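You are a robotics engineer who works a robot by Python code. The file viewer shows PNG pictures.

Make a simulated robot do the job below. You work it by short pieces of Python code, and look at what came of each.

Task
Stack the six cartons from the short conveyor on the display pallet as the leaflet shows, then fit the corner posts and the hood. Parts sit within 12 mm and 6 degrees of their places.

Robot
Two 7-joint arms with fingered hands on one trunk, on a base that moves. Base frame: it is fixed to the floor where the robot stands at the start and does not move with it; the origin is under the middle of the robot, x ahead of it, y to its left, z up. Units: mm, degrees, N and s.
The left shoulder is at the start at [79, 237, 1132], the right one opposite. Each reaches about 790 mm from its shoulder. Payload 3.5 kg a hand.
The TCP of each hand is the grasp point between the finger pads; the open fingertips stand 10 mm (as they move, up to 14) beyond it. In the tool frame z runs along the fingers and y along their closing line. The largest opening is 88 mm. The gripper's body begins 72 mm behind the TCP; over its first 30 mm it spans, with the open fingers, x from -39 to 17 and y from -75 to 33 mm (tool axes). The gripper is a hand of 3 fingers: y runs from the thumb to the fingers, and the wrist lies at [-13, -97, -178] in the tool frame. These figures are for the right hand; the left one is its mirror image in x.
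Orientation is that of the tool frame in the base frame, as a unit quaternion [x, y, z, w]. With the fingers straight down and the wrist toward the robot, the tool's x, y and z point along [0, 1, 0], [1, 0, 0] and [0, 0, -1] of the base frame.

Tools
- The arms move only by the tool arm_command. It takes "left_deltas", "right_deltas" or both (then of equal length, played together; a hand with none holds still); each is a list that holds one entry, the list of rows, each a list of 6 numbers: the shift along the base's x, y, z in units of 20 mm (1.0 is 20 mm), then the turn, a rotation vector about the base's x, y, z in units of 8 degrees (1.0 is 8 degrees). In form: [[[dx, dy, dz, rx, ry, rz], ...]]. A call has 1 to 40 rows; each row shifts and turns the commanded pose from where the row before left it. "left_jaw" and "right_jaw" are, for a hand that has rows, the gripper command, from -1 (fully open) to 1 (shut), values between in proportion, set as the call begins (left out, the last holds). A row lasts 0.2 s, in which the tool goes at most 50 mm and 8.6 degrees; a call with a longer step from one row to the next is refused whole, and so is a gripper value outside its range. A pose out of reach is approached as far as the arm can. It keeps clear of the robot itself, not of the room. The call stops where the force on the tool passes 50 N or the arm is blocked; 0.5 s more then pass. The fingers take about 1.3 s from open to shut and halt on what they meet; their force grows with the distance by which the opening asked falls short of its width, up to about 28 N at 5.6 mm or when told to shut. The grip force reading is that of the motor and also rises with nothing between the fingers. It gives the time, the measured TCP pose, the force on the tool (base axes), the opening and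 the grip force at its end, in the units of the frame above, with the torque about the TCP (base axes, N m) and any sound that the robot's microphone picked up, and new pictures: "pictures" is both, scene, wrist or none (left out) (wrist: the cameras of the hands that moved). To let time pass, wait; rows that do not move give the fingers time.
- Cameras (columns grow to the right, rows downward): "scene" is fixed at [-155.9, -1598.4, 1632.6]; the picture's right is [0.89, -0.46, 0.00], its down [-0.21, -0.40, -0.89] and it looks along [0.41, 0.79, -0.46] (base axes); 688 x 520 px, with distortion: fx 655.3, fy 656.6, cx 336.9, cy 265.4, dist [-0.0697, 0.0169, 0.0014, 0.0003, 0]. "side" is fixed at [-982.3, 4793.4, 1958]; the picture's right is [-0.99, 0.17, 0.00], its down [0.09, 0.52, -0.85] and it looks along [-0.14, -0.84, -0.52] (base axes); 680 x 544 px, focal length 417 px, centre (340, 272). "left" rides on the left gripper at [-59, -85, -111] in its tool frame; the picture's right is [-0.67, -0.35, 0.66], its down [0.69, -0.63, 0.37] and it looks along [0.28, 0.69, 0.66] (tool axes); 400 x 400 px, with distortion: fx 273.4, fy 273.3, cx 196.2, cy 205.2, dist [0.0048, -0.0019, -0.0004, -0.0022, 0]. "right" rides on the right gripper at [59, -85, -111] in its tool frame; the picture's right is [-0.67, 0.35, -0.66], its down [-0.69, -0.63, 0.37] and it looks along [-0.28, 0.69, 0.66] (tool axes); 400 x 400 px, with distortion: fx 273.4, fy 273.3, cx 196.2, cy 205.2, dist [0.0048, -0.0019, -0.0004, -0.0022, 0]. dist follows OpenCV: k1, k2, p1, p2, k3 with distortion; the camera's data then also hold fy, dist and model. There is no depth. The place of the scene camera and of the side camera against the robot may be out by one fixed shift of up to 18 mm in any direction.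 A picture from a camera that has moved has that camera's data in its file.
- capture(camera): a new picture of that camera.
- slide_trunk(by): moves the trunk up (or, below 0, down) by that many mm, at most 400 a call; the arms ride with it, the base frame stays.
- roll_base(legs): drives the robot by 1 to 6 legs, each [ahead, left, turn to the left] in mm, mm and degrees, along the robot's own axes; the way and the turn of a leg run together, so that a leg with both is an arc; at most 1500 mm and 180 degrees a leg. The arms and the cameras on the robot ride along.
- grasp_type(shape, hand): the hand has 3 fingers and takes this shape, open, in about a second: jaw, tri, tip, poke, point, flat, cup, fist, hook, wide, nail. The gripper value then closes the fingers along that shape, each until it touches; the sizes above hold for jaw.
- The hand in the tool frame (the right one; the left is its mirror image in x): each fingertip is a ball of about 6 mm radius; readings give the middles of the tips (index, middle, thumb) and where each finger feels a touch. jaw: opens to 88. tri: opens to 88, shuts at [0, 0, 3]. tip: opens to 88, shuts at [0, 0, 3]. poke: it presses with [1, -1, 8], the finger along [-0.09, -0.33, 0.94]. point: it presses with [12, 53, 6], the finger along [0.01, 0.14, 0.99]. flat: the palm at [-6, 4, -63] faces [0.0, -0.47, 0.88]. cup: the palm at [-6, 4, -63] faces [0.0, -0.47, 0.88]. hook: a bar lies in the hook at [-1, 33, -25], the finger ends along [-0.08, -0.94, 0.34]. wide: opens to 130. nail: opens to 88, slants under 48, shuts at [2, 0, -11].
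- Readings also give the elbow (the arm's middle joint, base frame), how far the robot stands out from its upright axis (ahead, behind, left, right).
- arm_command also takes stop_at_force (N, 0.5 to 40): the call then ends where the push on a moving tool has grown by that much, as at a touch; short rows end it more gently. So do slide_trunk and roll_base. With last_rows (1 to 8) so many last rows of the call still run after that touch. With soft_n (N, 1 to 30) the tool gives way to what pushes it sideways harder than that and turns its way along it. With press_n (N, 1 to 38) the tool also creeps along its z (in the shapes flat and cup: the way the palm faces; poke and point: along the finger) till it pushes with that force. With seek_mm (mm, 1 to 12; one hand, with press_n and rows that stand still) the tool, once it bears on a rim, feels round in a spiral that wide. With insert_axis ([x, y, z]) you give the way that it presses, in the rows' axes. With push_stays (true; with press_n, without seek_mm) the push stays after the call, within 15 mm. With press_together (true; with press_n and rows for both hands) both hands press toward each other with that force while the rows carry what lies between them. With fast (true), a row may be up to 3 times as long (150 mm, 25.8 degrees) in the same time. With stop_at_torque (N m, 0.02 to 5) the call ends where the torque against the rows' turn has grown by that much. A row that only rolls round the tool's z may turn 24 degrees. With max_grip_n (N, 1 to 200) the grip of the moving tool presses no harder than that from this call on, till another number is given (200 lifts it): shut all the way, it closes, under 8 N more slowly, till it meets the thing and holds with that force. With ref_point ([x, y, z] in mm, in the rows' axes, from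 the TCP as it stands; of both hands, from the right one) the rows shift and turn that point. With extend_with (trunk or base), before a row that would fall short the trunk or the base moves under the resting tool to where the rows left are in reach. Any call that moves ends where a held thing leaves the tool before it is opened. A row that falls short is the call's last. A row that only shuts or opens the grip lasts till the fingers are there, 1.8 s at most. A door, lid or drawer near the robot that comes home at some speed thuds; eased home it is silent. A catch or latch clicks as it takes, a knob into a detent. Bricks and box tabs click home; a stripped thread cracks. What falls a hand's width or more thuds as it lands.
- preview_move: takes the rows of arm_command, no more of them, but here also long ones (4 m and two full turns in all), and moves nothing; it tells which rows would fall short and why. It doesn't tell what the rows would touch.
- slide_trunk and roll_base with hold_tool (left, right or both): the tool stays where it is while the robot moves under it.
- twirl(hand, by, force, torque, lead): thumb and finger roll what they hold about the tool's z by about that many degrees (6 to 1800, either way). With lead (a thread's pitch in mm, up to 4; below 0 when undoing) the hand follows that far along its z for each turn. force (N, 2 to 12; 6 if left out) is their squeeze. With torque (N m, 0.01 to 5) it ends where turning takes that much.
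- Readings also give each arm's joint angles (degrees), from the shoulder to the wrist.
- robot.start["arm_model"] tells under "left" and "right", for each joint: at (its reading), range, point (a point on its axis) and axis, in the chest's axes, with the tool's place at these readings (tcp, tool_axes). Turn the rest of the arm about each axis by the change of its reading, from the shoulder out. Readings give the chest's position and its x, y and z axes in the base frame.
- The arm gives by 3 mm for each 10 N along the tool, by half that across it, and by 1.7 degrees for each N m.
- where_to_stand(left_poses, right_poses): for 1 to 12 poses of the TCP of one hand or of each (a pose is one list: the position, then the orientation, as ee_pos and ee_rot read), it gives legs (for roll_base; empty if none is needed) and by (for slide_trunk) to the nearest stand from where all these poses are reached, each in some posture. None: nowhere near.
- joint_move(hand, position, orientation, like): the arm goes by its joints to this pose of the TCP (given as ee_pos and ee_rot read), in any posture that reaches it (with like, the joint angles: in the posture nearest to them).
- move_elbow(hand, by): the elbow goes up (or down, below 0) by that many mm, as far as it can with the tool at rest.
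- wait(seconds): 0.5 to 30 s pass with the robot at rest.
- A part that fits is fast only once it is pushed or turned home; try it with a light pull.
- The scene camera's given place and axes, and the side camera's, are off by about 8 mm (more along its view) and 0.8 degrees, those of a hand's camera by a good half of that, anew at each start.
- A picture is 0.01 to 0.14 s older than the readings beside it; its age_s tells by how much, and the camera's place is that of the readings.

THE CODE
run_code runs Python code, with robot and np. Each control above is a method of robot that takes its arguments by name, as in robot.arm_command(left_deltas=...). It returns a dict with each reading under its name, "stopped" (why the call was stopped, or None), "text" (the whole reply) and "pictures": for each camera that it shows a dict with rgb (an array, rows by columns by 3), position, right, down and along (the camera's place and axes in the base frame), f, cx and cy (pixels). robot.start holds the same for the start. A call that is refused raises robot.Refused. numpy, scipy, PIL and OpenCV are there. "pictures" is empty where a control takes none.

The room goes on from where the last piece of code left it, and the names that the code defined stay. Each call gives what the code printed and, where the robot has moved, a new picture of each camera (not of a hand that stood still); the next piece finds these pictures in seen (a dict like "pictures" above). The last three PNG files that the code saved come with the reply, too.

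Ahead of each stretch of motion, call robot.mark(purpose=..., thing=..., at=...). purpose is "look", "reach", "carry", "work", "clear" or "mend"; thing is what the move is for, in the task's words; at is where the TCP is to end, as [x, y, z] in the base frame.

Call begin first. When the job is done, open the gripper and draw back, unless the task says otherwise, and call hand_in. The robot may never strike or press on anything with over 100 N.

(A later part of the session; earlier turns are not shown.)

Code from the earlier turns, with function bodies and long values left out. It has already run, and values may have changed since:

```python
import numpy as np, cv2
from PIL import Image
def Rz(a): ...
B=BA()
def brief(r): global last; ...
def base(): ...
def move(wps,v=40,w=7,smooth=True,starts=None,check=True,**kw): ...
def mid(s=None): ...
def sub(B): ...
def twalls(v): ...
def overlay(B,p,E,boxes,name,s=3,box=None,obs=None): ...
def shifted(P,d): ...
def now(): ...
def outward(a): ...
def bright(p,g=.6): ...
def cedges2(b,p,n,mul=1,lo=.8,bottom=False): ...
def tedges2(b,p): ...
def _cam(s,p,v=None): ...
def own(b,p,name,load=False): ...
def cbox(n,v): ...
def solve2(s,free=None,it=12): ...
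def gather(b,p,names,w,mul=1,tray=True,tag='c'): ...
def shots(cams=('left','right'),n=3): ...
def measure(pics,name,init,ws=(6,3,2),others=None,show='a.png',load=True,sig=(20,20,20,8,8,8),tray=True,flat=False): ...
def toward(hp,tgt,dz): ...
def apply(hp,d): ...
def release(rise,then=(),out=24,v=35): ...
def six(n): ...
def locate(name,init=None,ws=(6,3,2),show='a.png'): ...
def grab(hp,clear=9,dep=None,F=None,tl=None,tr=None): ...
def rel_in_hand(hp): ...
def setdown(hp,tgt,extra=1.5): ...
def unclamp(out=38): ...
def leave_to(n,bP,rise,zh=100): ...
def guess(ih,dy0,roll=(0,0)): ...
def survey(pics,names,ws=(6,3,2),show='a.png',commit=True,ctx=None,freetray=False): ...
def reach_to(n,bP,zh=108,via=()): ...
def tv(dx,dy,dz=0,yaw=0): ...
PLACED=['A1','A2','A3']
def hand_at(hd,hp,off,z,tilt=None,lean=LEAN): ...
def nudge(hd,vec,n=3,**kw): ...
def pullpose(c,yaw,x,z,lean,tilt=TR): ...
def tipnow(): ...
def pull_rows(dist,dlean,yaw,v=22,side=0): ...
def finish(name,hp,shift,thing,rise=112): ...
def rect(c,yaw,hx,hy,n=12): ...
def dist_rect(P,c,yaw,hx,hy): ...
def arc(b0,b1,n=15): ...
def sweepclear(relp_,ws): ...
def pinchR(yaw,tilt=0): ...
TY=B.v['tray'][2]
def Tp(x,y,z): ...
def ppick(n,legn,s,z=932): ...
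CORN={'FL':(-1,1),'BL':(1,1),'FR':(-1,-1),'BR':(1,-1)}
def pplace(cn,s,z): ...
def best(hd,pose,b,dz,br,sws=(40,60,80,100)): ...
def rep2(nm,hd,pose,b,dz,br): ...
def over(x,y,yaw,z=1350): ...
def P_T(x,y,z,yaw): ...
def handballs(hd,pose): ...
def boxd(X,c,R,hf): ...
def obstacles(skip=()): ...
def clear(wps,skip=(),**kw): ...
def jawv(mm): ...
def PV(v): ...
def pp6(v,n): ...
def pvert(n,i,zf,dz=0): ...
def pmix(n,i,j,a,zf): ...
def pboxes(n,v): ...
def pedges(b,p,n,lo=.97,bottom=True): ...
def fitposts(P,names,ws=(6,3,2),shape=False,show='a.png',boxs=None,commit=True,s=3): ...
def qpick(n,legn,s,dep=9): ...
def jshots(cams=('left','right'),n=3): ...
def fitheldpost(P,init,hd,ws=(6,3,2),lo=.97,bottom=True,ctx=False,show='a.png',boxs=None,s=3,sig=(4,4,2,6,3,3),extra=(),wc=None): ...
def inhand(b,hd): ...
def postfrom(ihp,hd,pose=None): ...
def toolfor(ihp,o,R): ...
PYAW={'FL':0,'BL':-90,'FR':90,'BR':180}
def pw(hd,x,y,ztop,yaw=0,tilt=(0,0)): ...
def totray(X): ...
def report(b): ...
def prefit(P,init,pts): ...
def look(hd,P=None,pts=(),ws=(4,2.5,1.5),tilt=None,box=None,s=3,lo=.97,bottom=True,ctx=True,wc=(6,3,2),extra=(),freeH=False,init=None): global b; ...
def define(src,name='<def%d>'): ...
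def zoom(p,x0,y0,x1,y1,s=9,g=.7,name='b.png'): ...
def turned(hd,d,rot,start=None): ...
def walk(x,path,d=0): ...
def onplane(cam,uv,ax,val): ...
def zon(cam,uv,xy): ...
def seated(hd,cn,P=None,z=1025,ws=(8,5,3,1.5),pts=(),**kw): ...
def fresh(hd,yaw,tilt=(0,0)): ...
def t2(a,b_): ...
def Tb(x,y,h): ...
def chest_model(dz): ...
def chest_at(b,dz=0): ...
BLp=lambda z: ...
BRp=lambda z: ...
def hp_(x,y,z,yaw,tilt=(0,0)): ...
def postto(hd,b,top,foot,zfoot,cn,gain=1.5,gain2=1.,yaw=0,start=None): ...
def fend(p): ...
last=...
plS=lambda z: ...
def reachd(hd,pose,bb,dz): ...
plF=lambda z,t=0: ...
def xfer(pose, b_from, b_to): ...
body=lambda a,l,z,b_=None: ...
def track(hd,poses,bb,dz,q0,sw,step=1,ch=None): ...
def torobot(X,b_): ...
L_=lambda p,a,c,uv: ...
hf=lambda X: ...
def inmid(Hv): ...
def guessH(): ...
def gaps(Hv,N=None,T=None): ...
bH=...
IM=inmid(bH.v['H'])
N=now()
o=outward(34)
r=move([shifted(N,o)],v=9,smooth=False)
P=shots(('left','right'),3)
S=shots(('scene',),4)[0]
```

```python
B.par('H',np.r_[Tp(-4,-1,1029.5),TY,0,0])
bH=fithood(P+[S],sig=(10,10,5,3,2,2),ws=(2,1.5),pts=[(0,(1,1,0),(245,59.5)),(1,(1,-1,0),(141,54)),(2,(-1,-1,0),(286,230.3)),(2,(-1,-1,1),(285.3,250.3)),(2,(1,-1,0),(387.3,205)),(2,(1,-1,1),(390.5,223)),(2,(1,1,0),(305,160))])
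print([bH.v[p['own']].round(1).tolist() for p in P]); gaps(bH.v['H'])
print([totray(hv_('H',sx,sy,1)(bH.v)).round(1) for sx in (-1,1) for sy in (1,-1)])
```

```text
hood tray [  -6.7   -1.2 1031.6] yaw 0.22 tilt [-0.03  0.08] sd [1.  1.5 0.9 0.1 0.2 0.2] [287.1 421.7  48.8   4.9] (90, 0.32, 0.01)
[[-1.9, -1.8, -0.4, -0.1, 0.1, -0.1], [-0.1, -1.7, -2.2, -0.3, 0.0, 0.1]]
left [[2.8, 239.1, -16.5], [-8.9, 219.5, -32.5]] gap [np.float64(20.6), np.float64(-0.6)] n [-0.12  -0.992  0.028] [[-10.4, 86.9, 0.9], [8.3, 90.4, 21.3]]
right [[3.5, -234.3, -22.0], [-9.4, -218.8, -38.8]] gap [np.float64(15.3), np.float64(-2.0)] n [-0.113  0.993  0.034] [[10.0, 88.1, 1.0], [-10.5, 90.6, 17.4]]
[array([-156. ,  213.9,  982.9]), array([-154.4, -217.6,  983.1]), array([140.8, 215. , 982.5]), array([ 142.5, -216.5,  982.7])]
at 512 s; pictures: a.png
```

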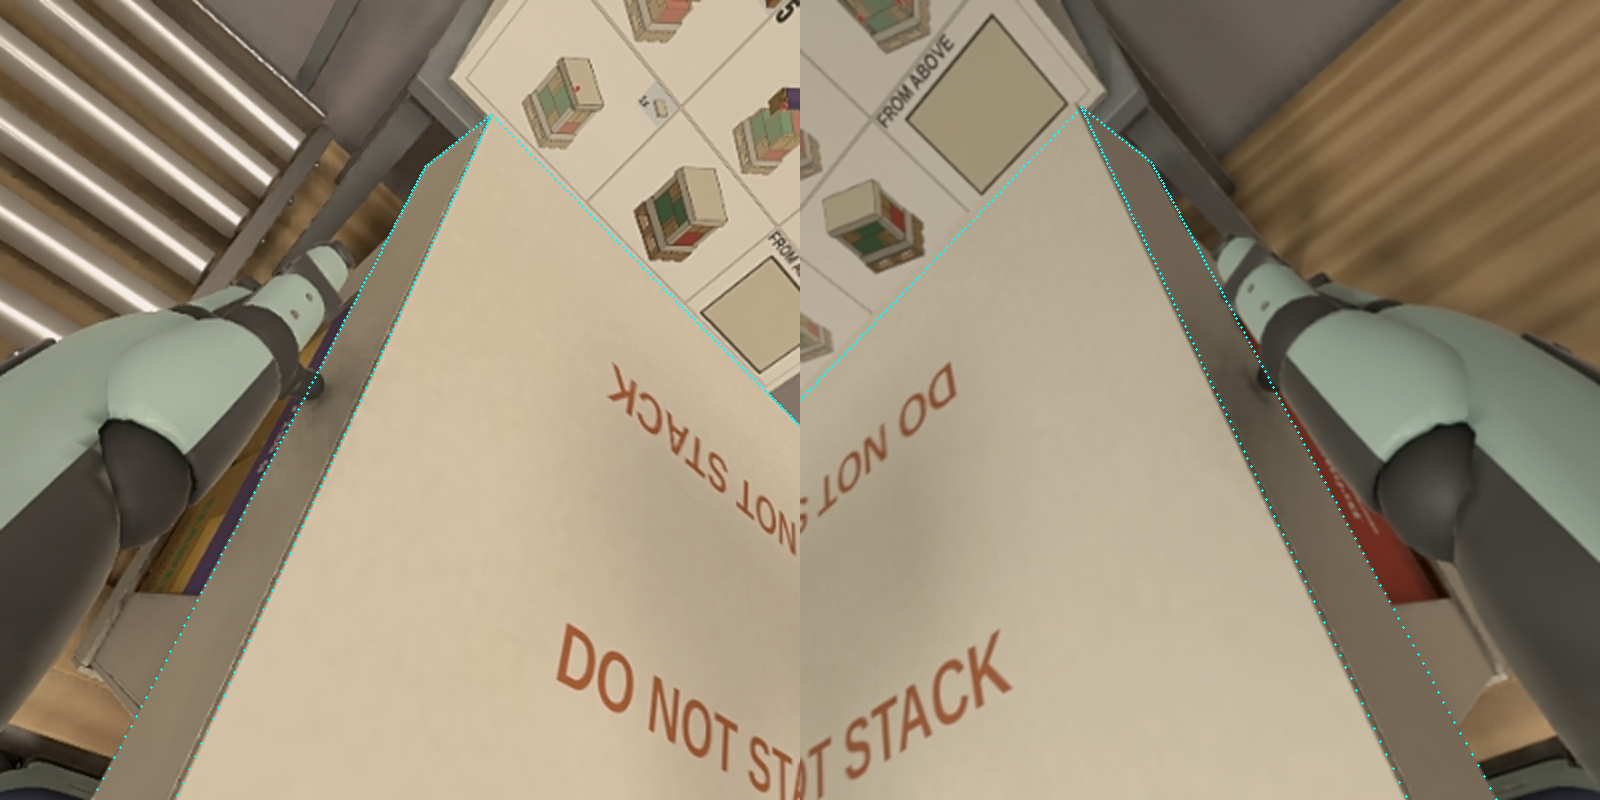

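```python
N=now(); o=outward(28); w1=shifted(N,o); w2=shifted(shifted(N,outward(48)),[0,0,85])
robot.mark(purpose='clear',thing='hood',at=(w2['right'][0]+Rz(base()[2])@[-280,0,0]).round().tolist())
r=move([w1,w2],v=18,w=4,left_jaw=-1,right_jaw=-1)
r=robot.roll_base(legs=[[-280,0,0]]); brief(r)
P=shots(('left','right'),4); S=shots(('scene',),6)[0]
zoom(S,190,130,420,390,s=5,name='c.png')
Image.fromarray(np.hstack([bright(p,.8)['rgb'] for p in P]).astype(np.uint8)).resize((1600,800),Image.BICUBIC).save('b.png')
```

```text
t 514.4 stopped: None base [-36.2, -150.2, 3.8] chest [-67.2, -152.6, 1367.5]
  l [416.4, 129.3, 1129.3] F [0.0, 0.3, 0.6] T [0.03, 0.0, 0.01] q [38, 82, -62, 111, -112, 14, -66] elb [56, 376, 1342]
  r [452.8, -342.4, 1127.4] F [-0.2, 1.0, 0.1] T [0.0, 0.02, -0.04] q [41, 78, -64, 110, -120, 15, -60] elb [137, -656, 1336]
  | left joints allow a turn about the tool's z of: [230.0, -360.0]
  | right joints allow a turn about the tool's z of: [360.0, -230.0]
   err l [ 1.3  1.9 -3.3] [-0.1  0.  -0. ]
   err r [-1.3  0.2 -0.9] [0.  0.  0.1]
t 516.9 stopped: None base [-324.3, -170.8, 4.0] chest [-349.3, -171.6, 1367.6]
  l [135.4, 109.2, 1129.3] F [0.0, 0.0, 1.2] T [0.0, -0.04, -0.01] q [38, 82, -62, 111, -112, 14, -66] elb [-225, 358, 1341]
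  r [173.3, -362.1, 1128.5] F [-0.4, 0.6, -0.4] T [0.0, -0.03, -0.02] q [41, 78, -64, 110, -119, 15, -60] elb [-144, -674, 1336]
at 517 s; pictures: scene, right, left, side, c.png, b.png
```

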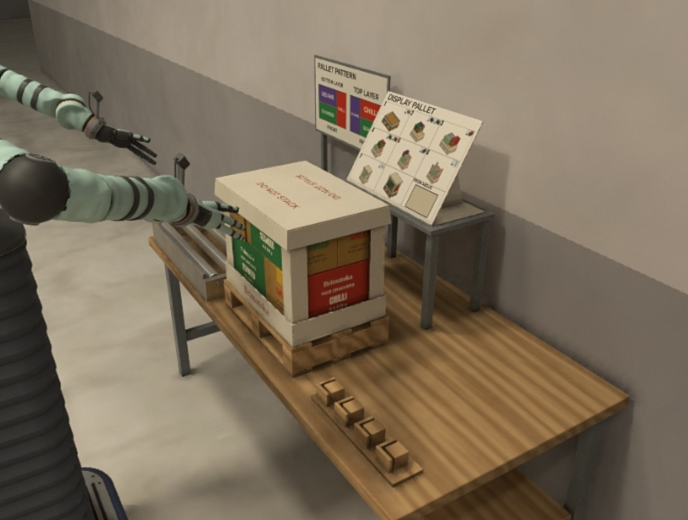

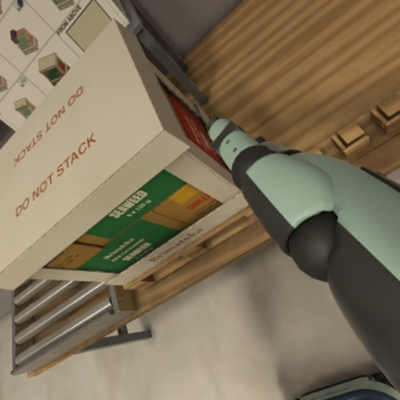

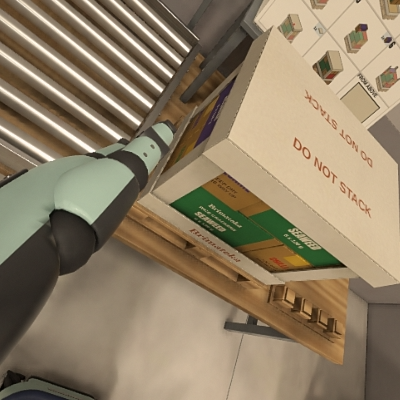

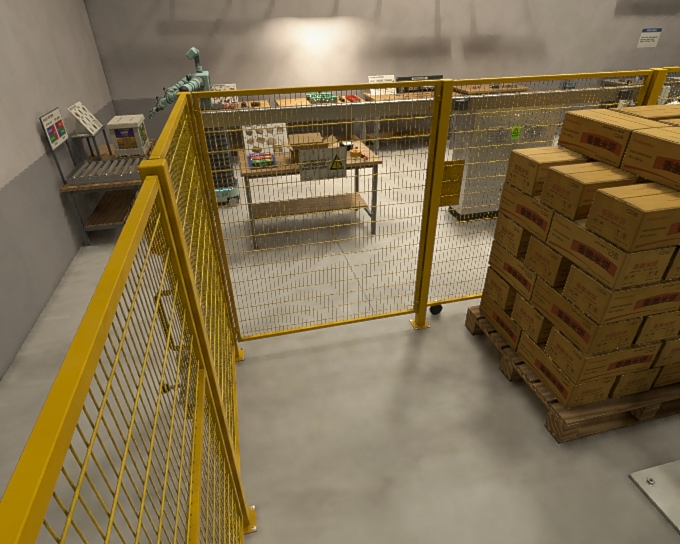

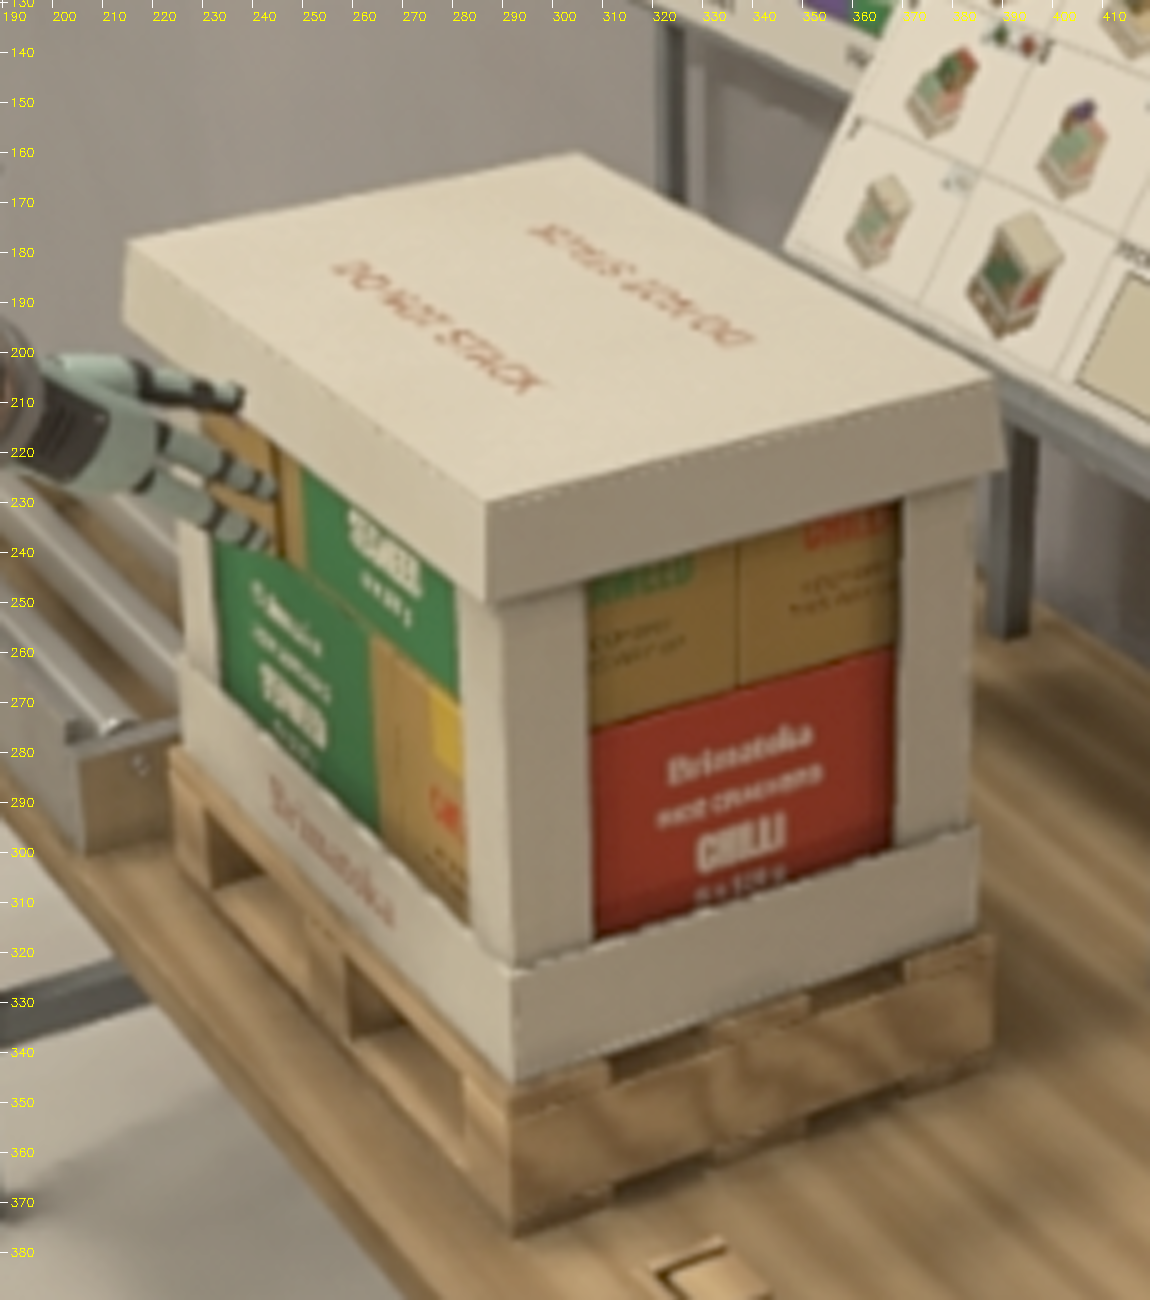

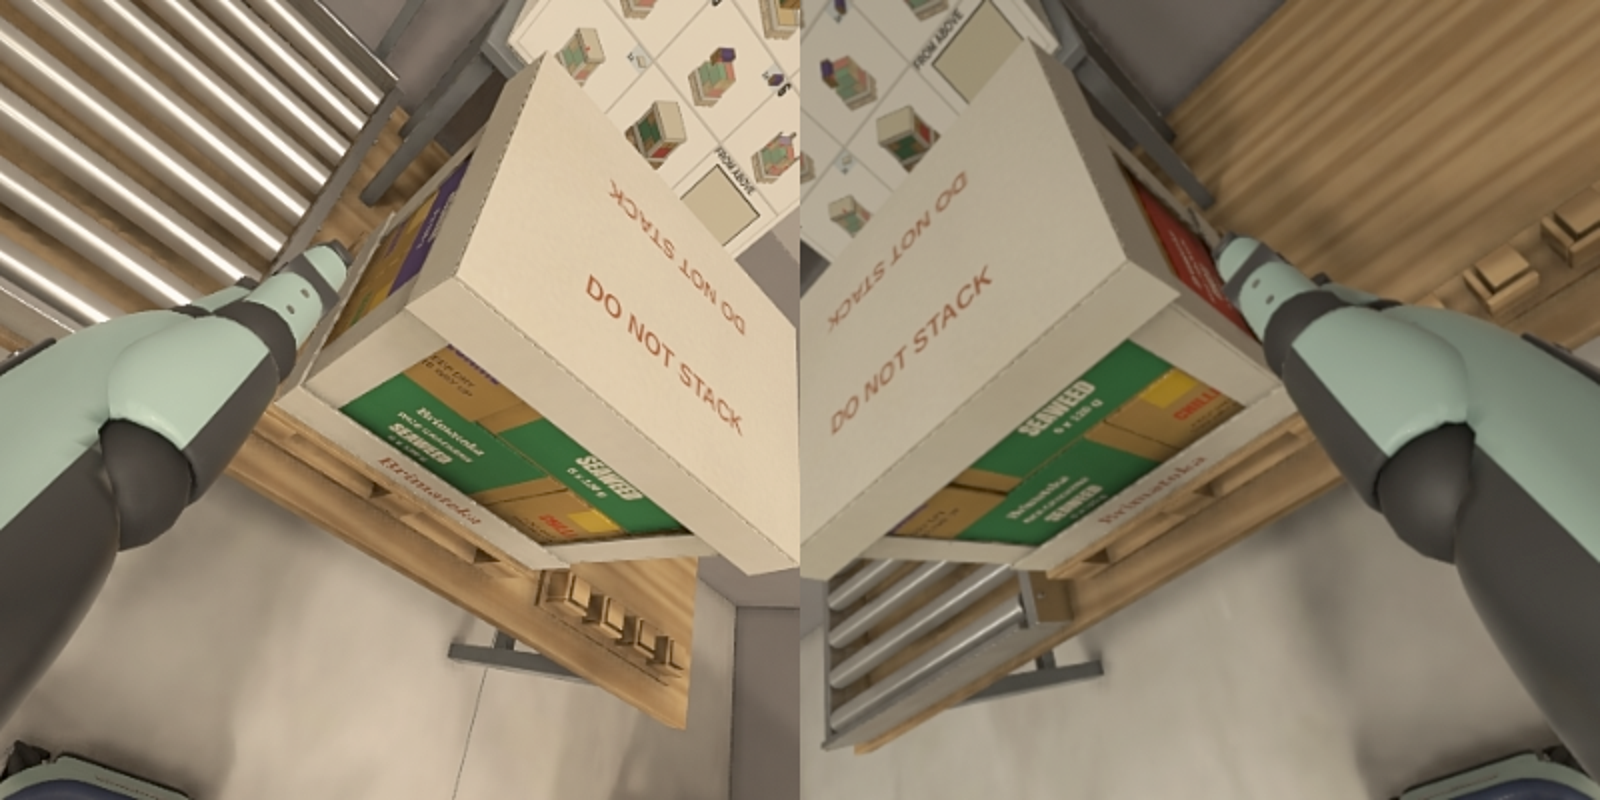

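```python
bH=fithood(P+[S],sig=(10,10,5,3,2,2),ws=(2,1.5),show=None,pts=[(0,(1,1,0),(273,26)),(0,(-1,1,0),(228.5,137.5)),(0,(-1,1,1),(203,153.5)),(0,(-1,-1,1),(374.5,287)),(1,(1,-1,0),(114,19.5)),(1,(-1,-1,0),(164,131.5)),(1,(-1,-1,1),(190.5,146.5)),(2,(-1,-1,0),(286.5,229.7)),(2,(-1,-1,1),(286,249.7)),(2,(1,-1,0),(387.5,205)),(2,(1,-1,1),(390.5,223)),(2,(1,1,0),(305,160)),(2,(-1,1,0),(214.7,178))])
bb=sub(bH)
for n,cn in (('FL','FL'),('FR','FR'),('BL','BL'),('BR','BR')):
    sx,sy=CORN[cn]; bb.v[n]=np.r_[Tp(sx*137.3,sy*202.8,1025),TY+PYAW[cn],0,0]
bx=twalls(bb.v)+[cbox(n,bb.v) for n in PLACED]+[hbox('H',bb.v)]+sum([pboxes(n,bb.v) for n in CORN],[])
ims=[]
for p,box,s_ in ((P[0],(130,20,400,320),3),(S,(200,140,400,365),4)):
    E=hedges(bb,p,'H')+tedges2(bb,p)+sum([cedges2(bb,p,n,2) for n in PLACED],[])+sum([pedges(bb,p,n,.8,False) for n in CORN],[])
    ims.append(overlay(bb,bright(p,.8),E,bx,None,s_,box))
Image.fromarray(np.hstack(ims)).save('a.png')
zoom(shots(('side',),5)[0],85,95,175,175,s=10,name='b.png')
print([l for l in last['text'].split('\n') if 'opening' in l or 'touch' in l])
```

```text
hood tray [  -6.    -1.9 1031.6] yaw 0.3 tilt [-0.19  0.02] sd [0.8 1.6 0.8 0.1 0.1 0.1] [287.1 421.7  48.8   4.9] (291, 0.14, 0.01)
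Traceback (most recent call last):
  File "code237", line 9, in <module>
    ims.append(overlay(bb,bright(p,.8),E,bx,None,s_,box))
               ~~~~~~~^^^^^^^^^^^^^^^^^^^^^^^^^^^^^^^^^^
  File "code31", line 31, in overlay
    def overlay(B,p,E,boxes,name,s=3,box=None,obs=None): return _ov(B,p,[e[:3] for e in E],list(boxes)+list(p.get('boxes',[])),name,s,box,obs)
                                                                ~~~^^^^^^^^^^^^^^^^^^^^^^^^^^^^^^^^^^^^^^^^^^^^^^^^^^^^^^^^^^^^^^^^^^^^^^^^^^^
  File "code19", line 59, in overlay
    X=f(B.v)+np.outer(np.linspace(0,1,4*k+1),g(B.v)-f(B.v)); cz=(X-cam['position'])@Rm(cam).T
      ~~~~~~^~~~~~~~~~~~~~~~~~~~~~~~~~~~~~~~~~~~~~~~~~~~~~~
ValueError: operands could not be broadcast together with shapes (3,3) (65,9)
at 517 s; pictures: none, as the robot has not moved
```

```python
ims=[]
bb=sub(bH)
for cn in CORN:
    sx,sy=CORN[cn]; bb.v['P'+cn]=np.r_[Tp(sx*137.3,sy*202.8,1025),TY+PYAW[cn],0,0]
bx=twalls(bb.v)+[cbox(n,bb.v) for n in PLACED]+[hbox('H',bb.v)]+sum([pboxes('P'+n,bb.v) for n in CORN],[])
for p,box,s_ in ((P[0],(130,20,400,320),3),(S,(200,140,400,365),4)):
    E=[]
    for nm,part in [('hood',hedges(bb,p,'H')),('tray',tedges2(bb,p))]+[(n,cedges2(bb,p,n)) for n in PLACED]+[(n,pedges(bb,p,'P'+n,.8,False)) for n in CORN]:
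        ok=[e for e in part if np.shape(e[0](bb.v))==(3,) and np.shape(e[1](bb.v))==(3,)]
        if len(ok)<len(part): print('skipped',nm,len(part)-len(ok))
        E+=ok
    ims.append(overlay(bb,bright(p,.8),E,bx,None,s_,box))
Image.fromarray(np.hstack(ims)).save('a.png')
zoom(shots(('side',),5)[0],85,95,175,175,s=10,name='b.png')
print([l for l in last['text'].split('\n') if 'opening' in l or 'touch' in l])
```

```text
skipped A1 7
skipped A2 7
skipped A3 7
skipped A4 7
skipped A5 7
skipped A6 7
skipped A1 7
skipped A2 7
skipped A3 7
skipped A4 7
skipped A5 7
skipped A6 7
['left_opening: 80.5', 'right_opening: 0.0']
at 517 s; pictures: a.png, b.png
```

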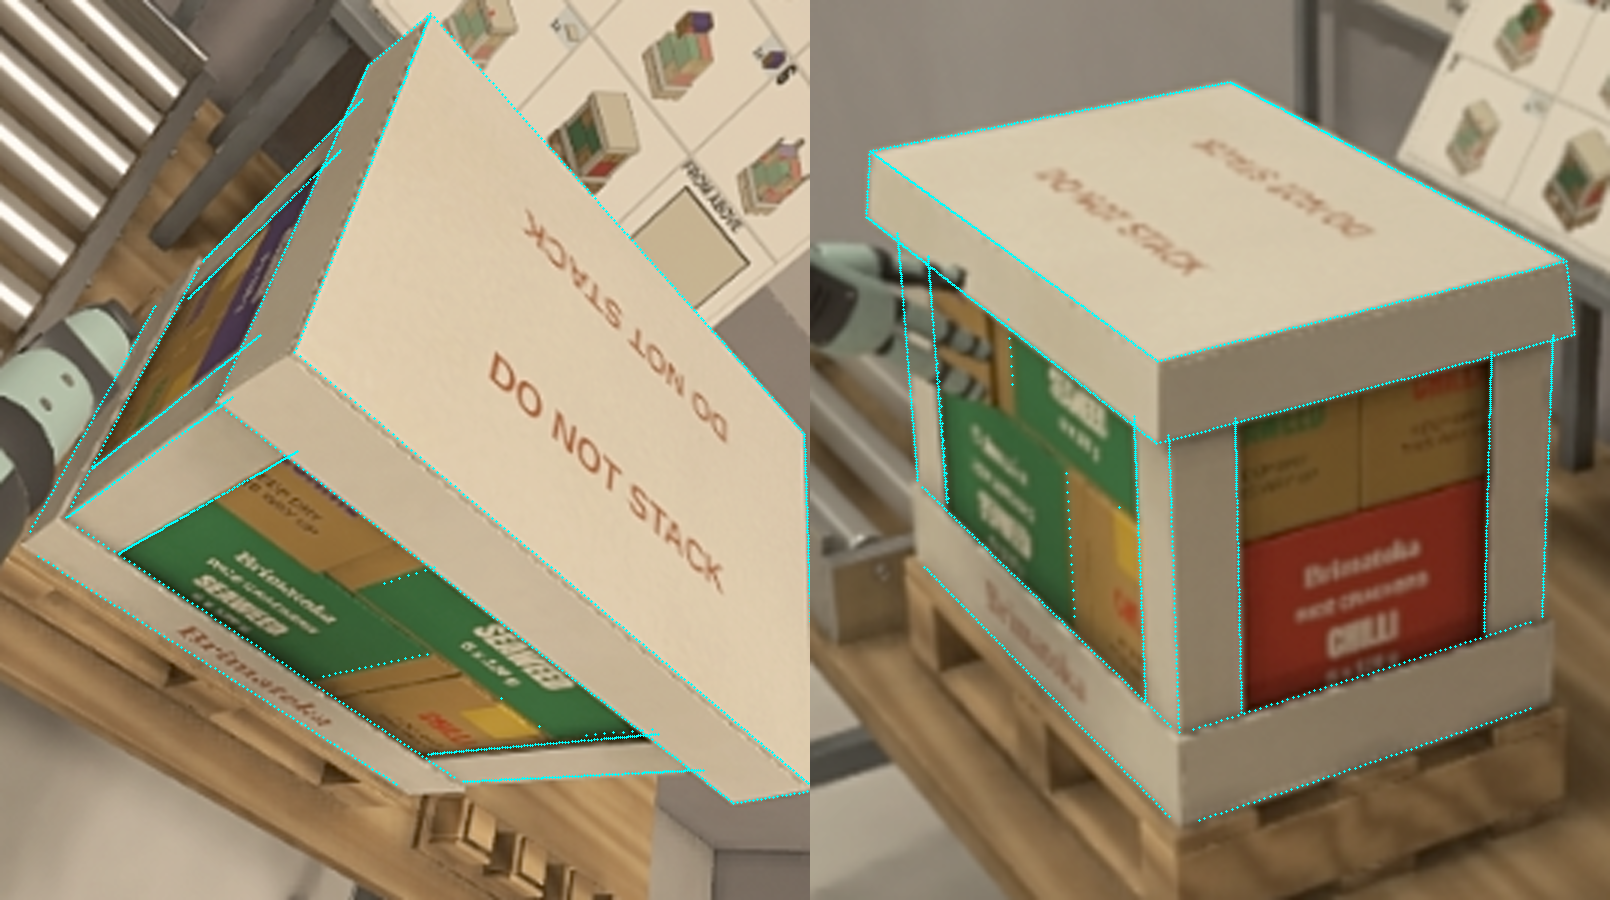

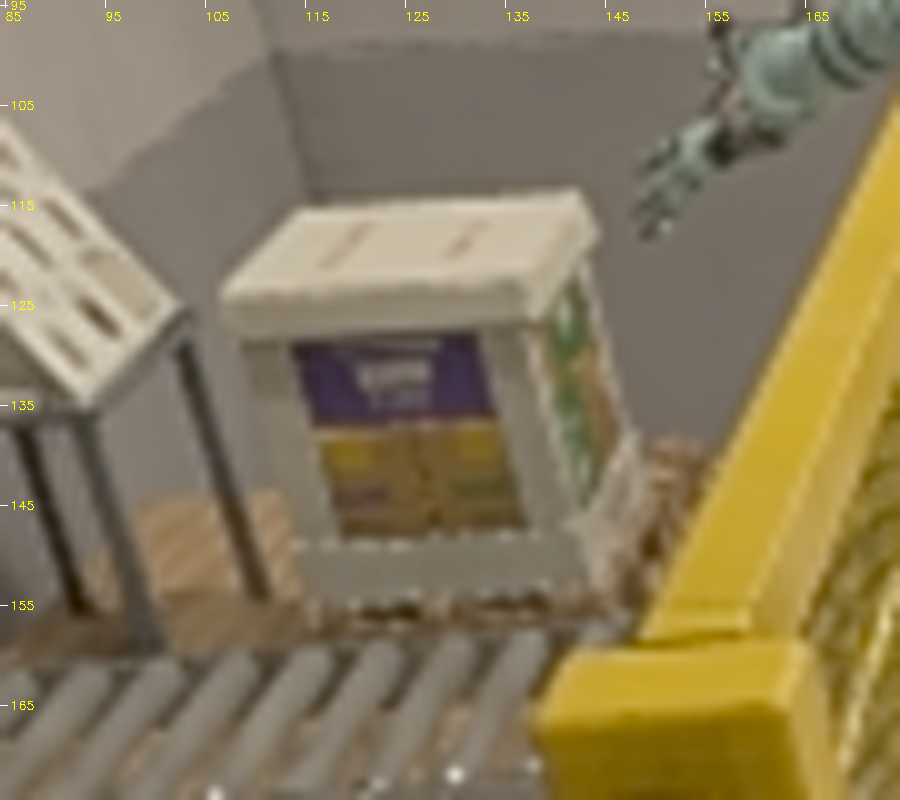

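Request:
hand_in()

```text
Handed in.
```

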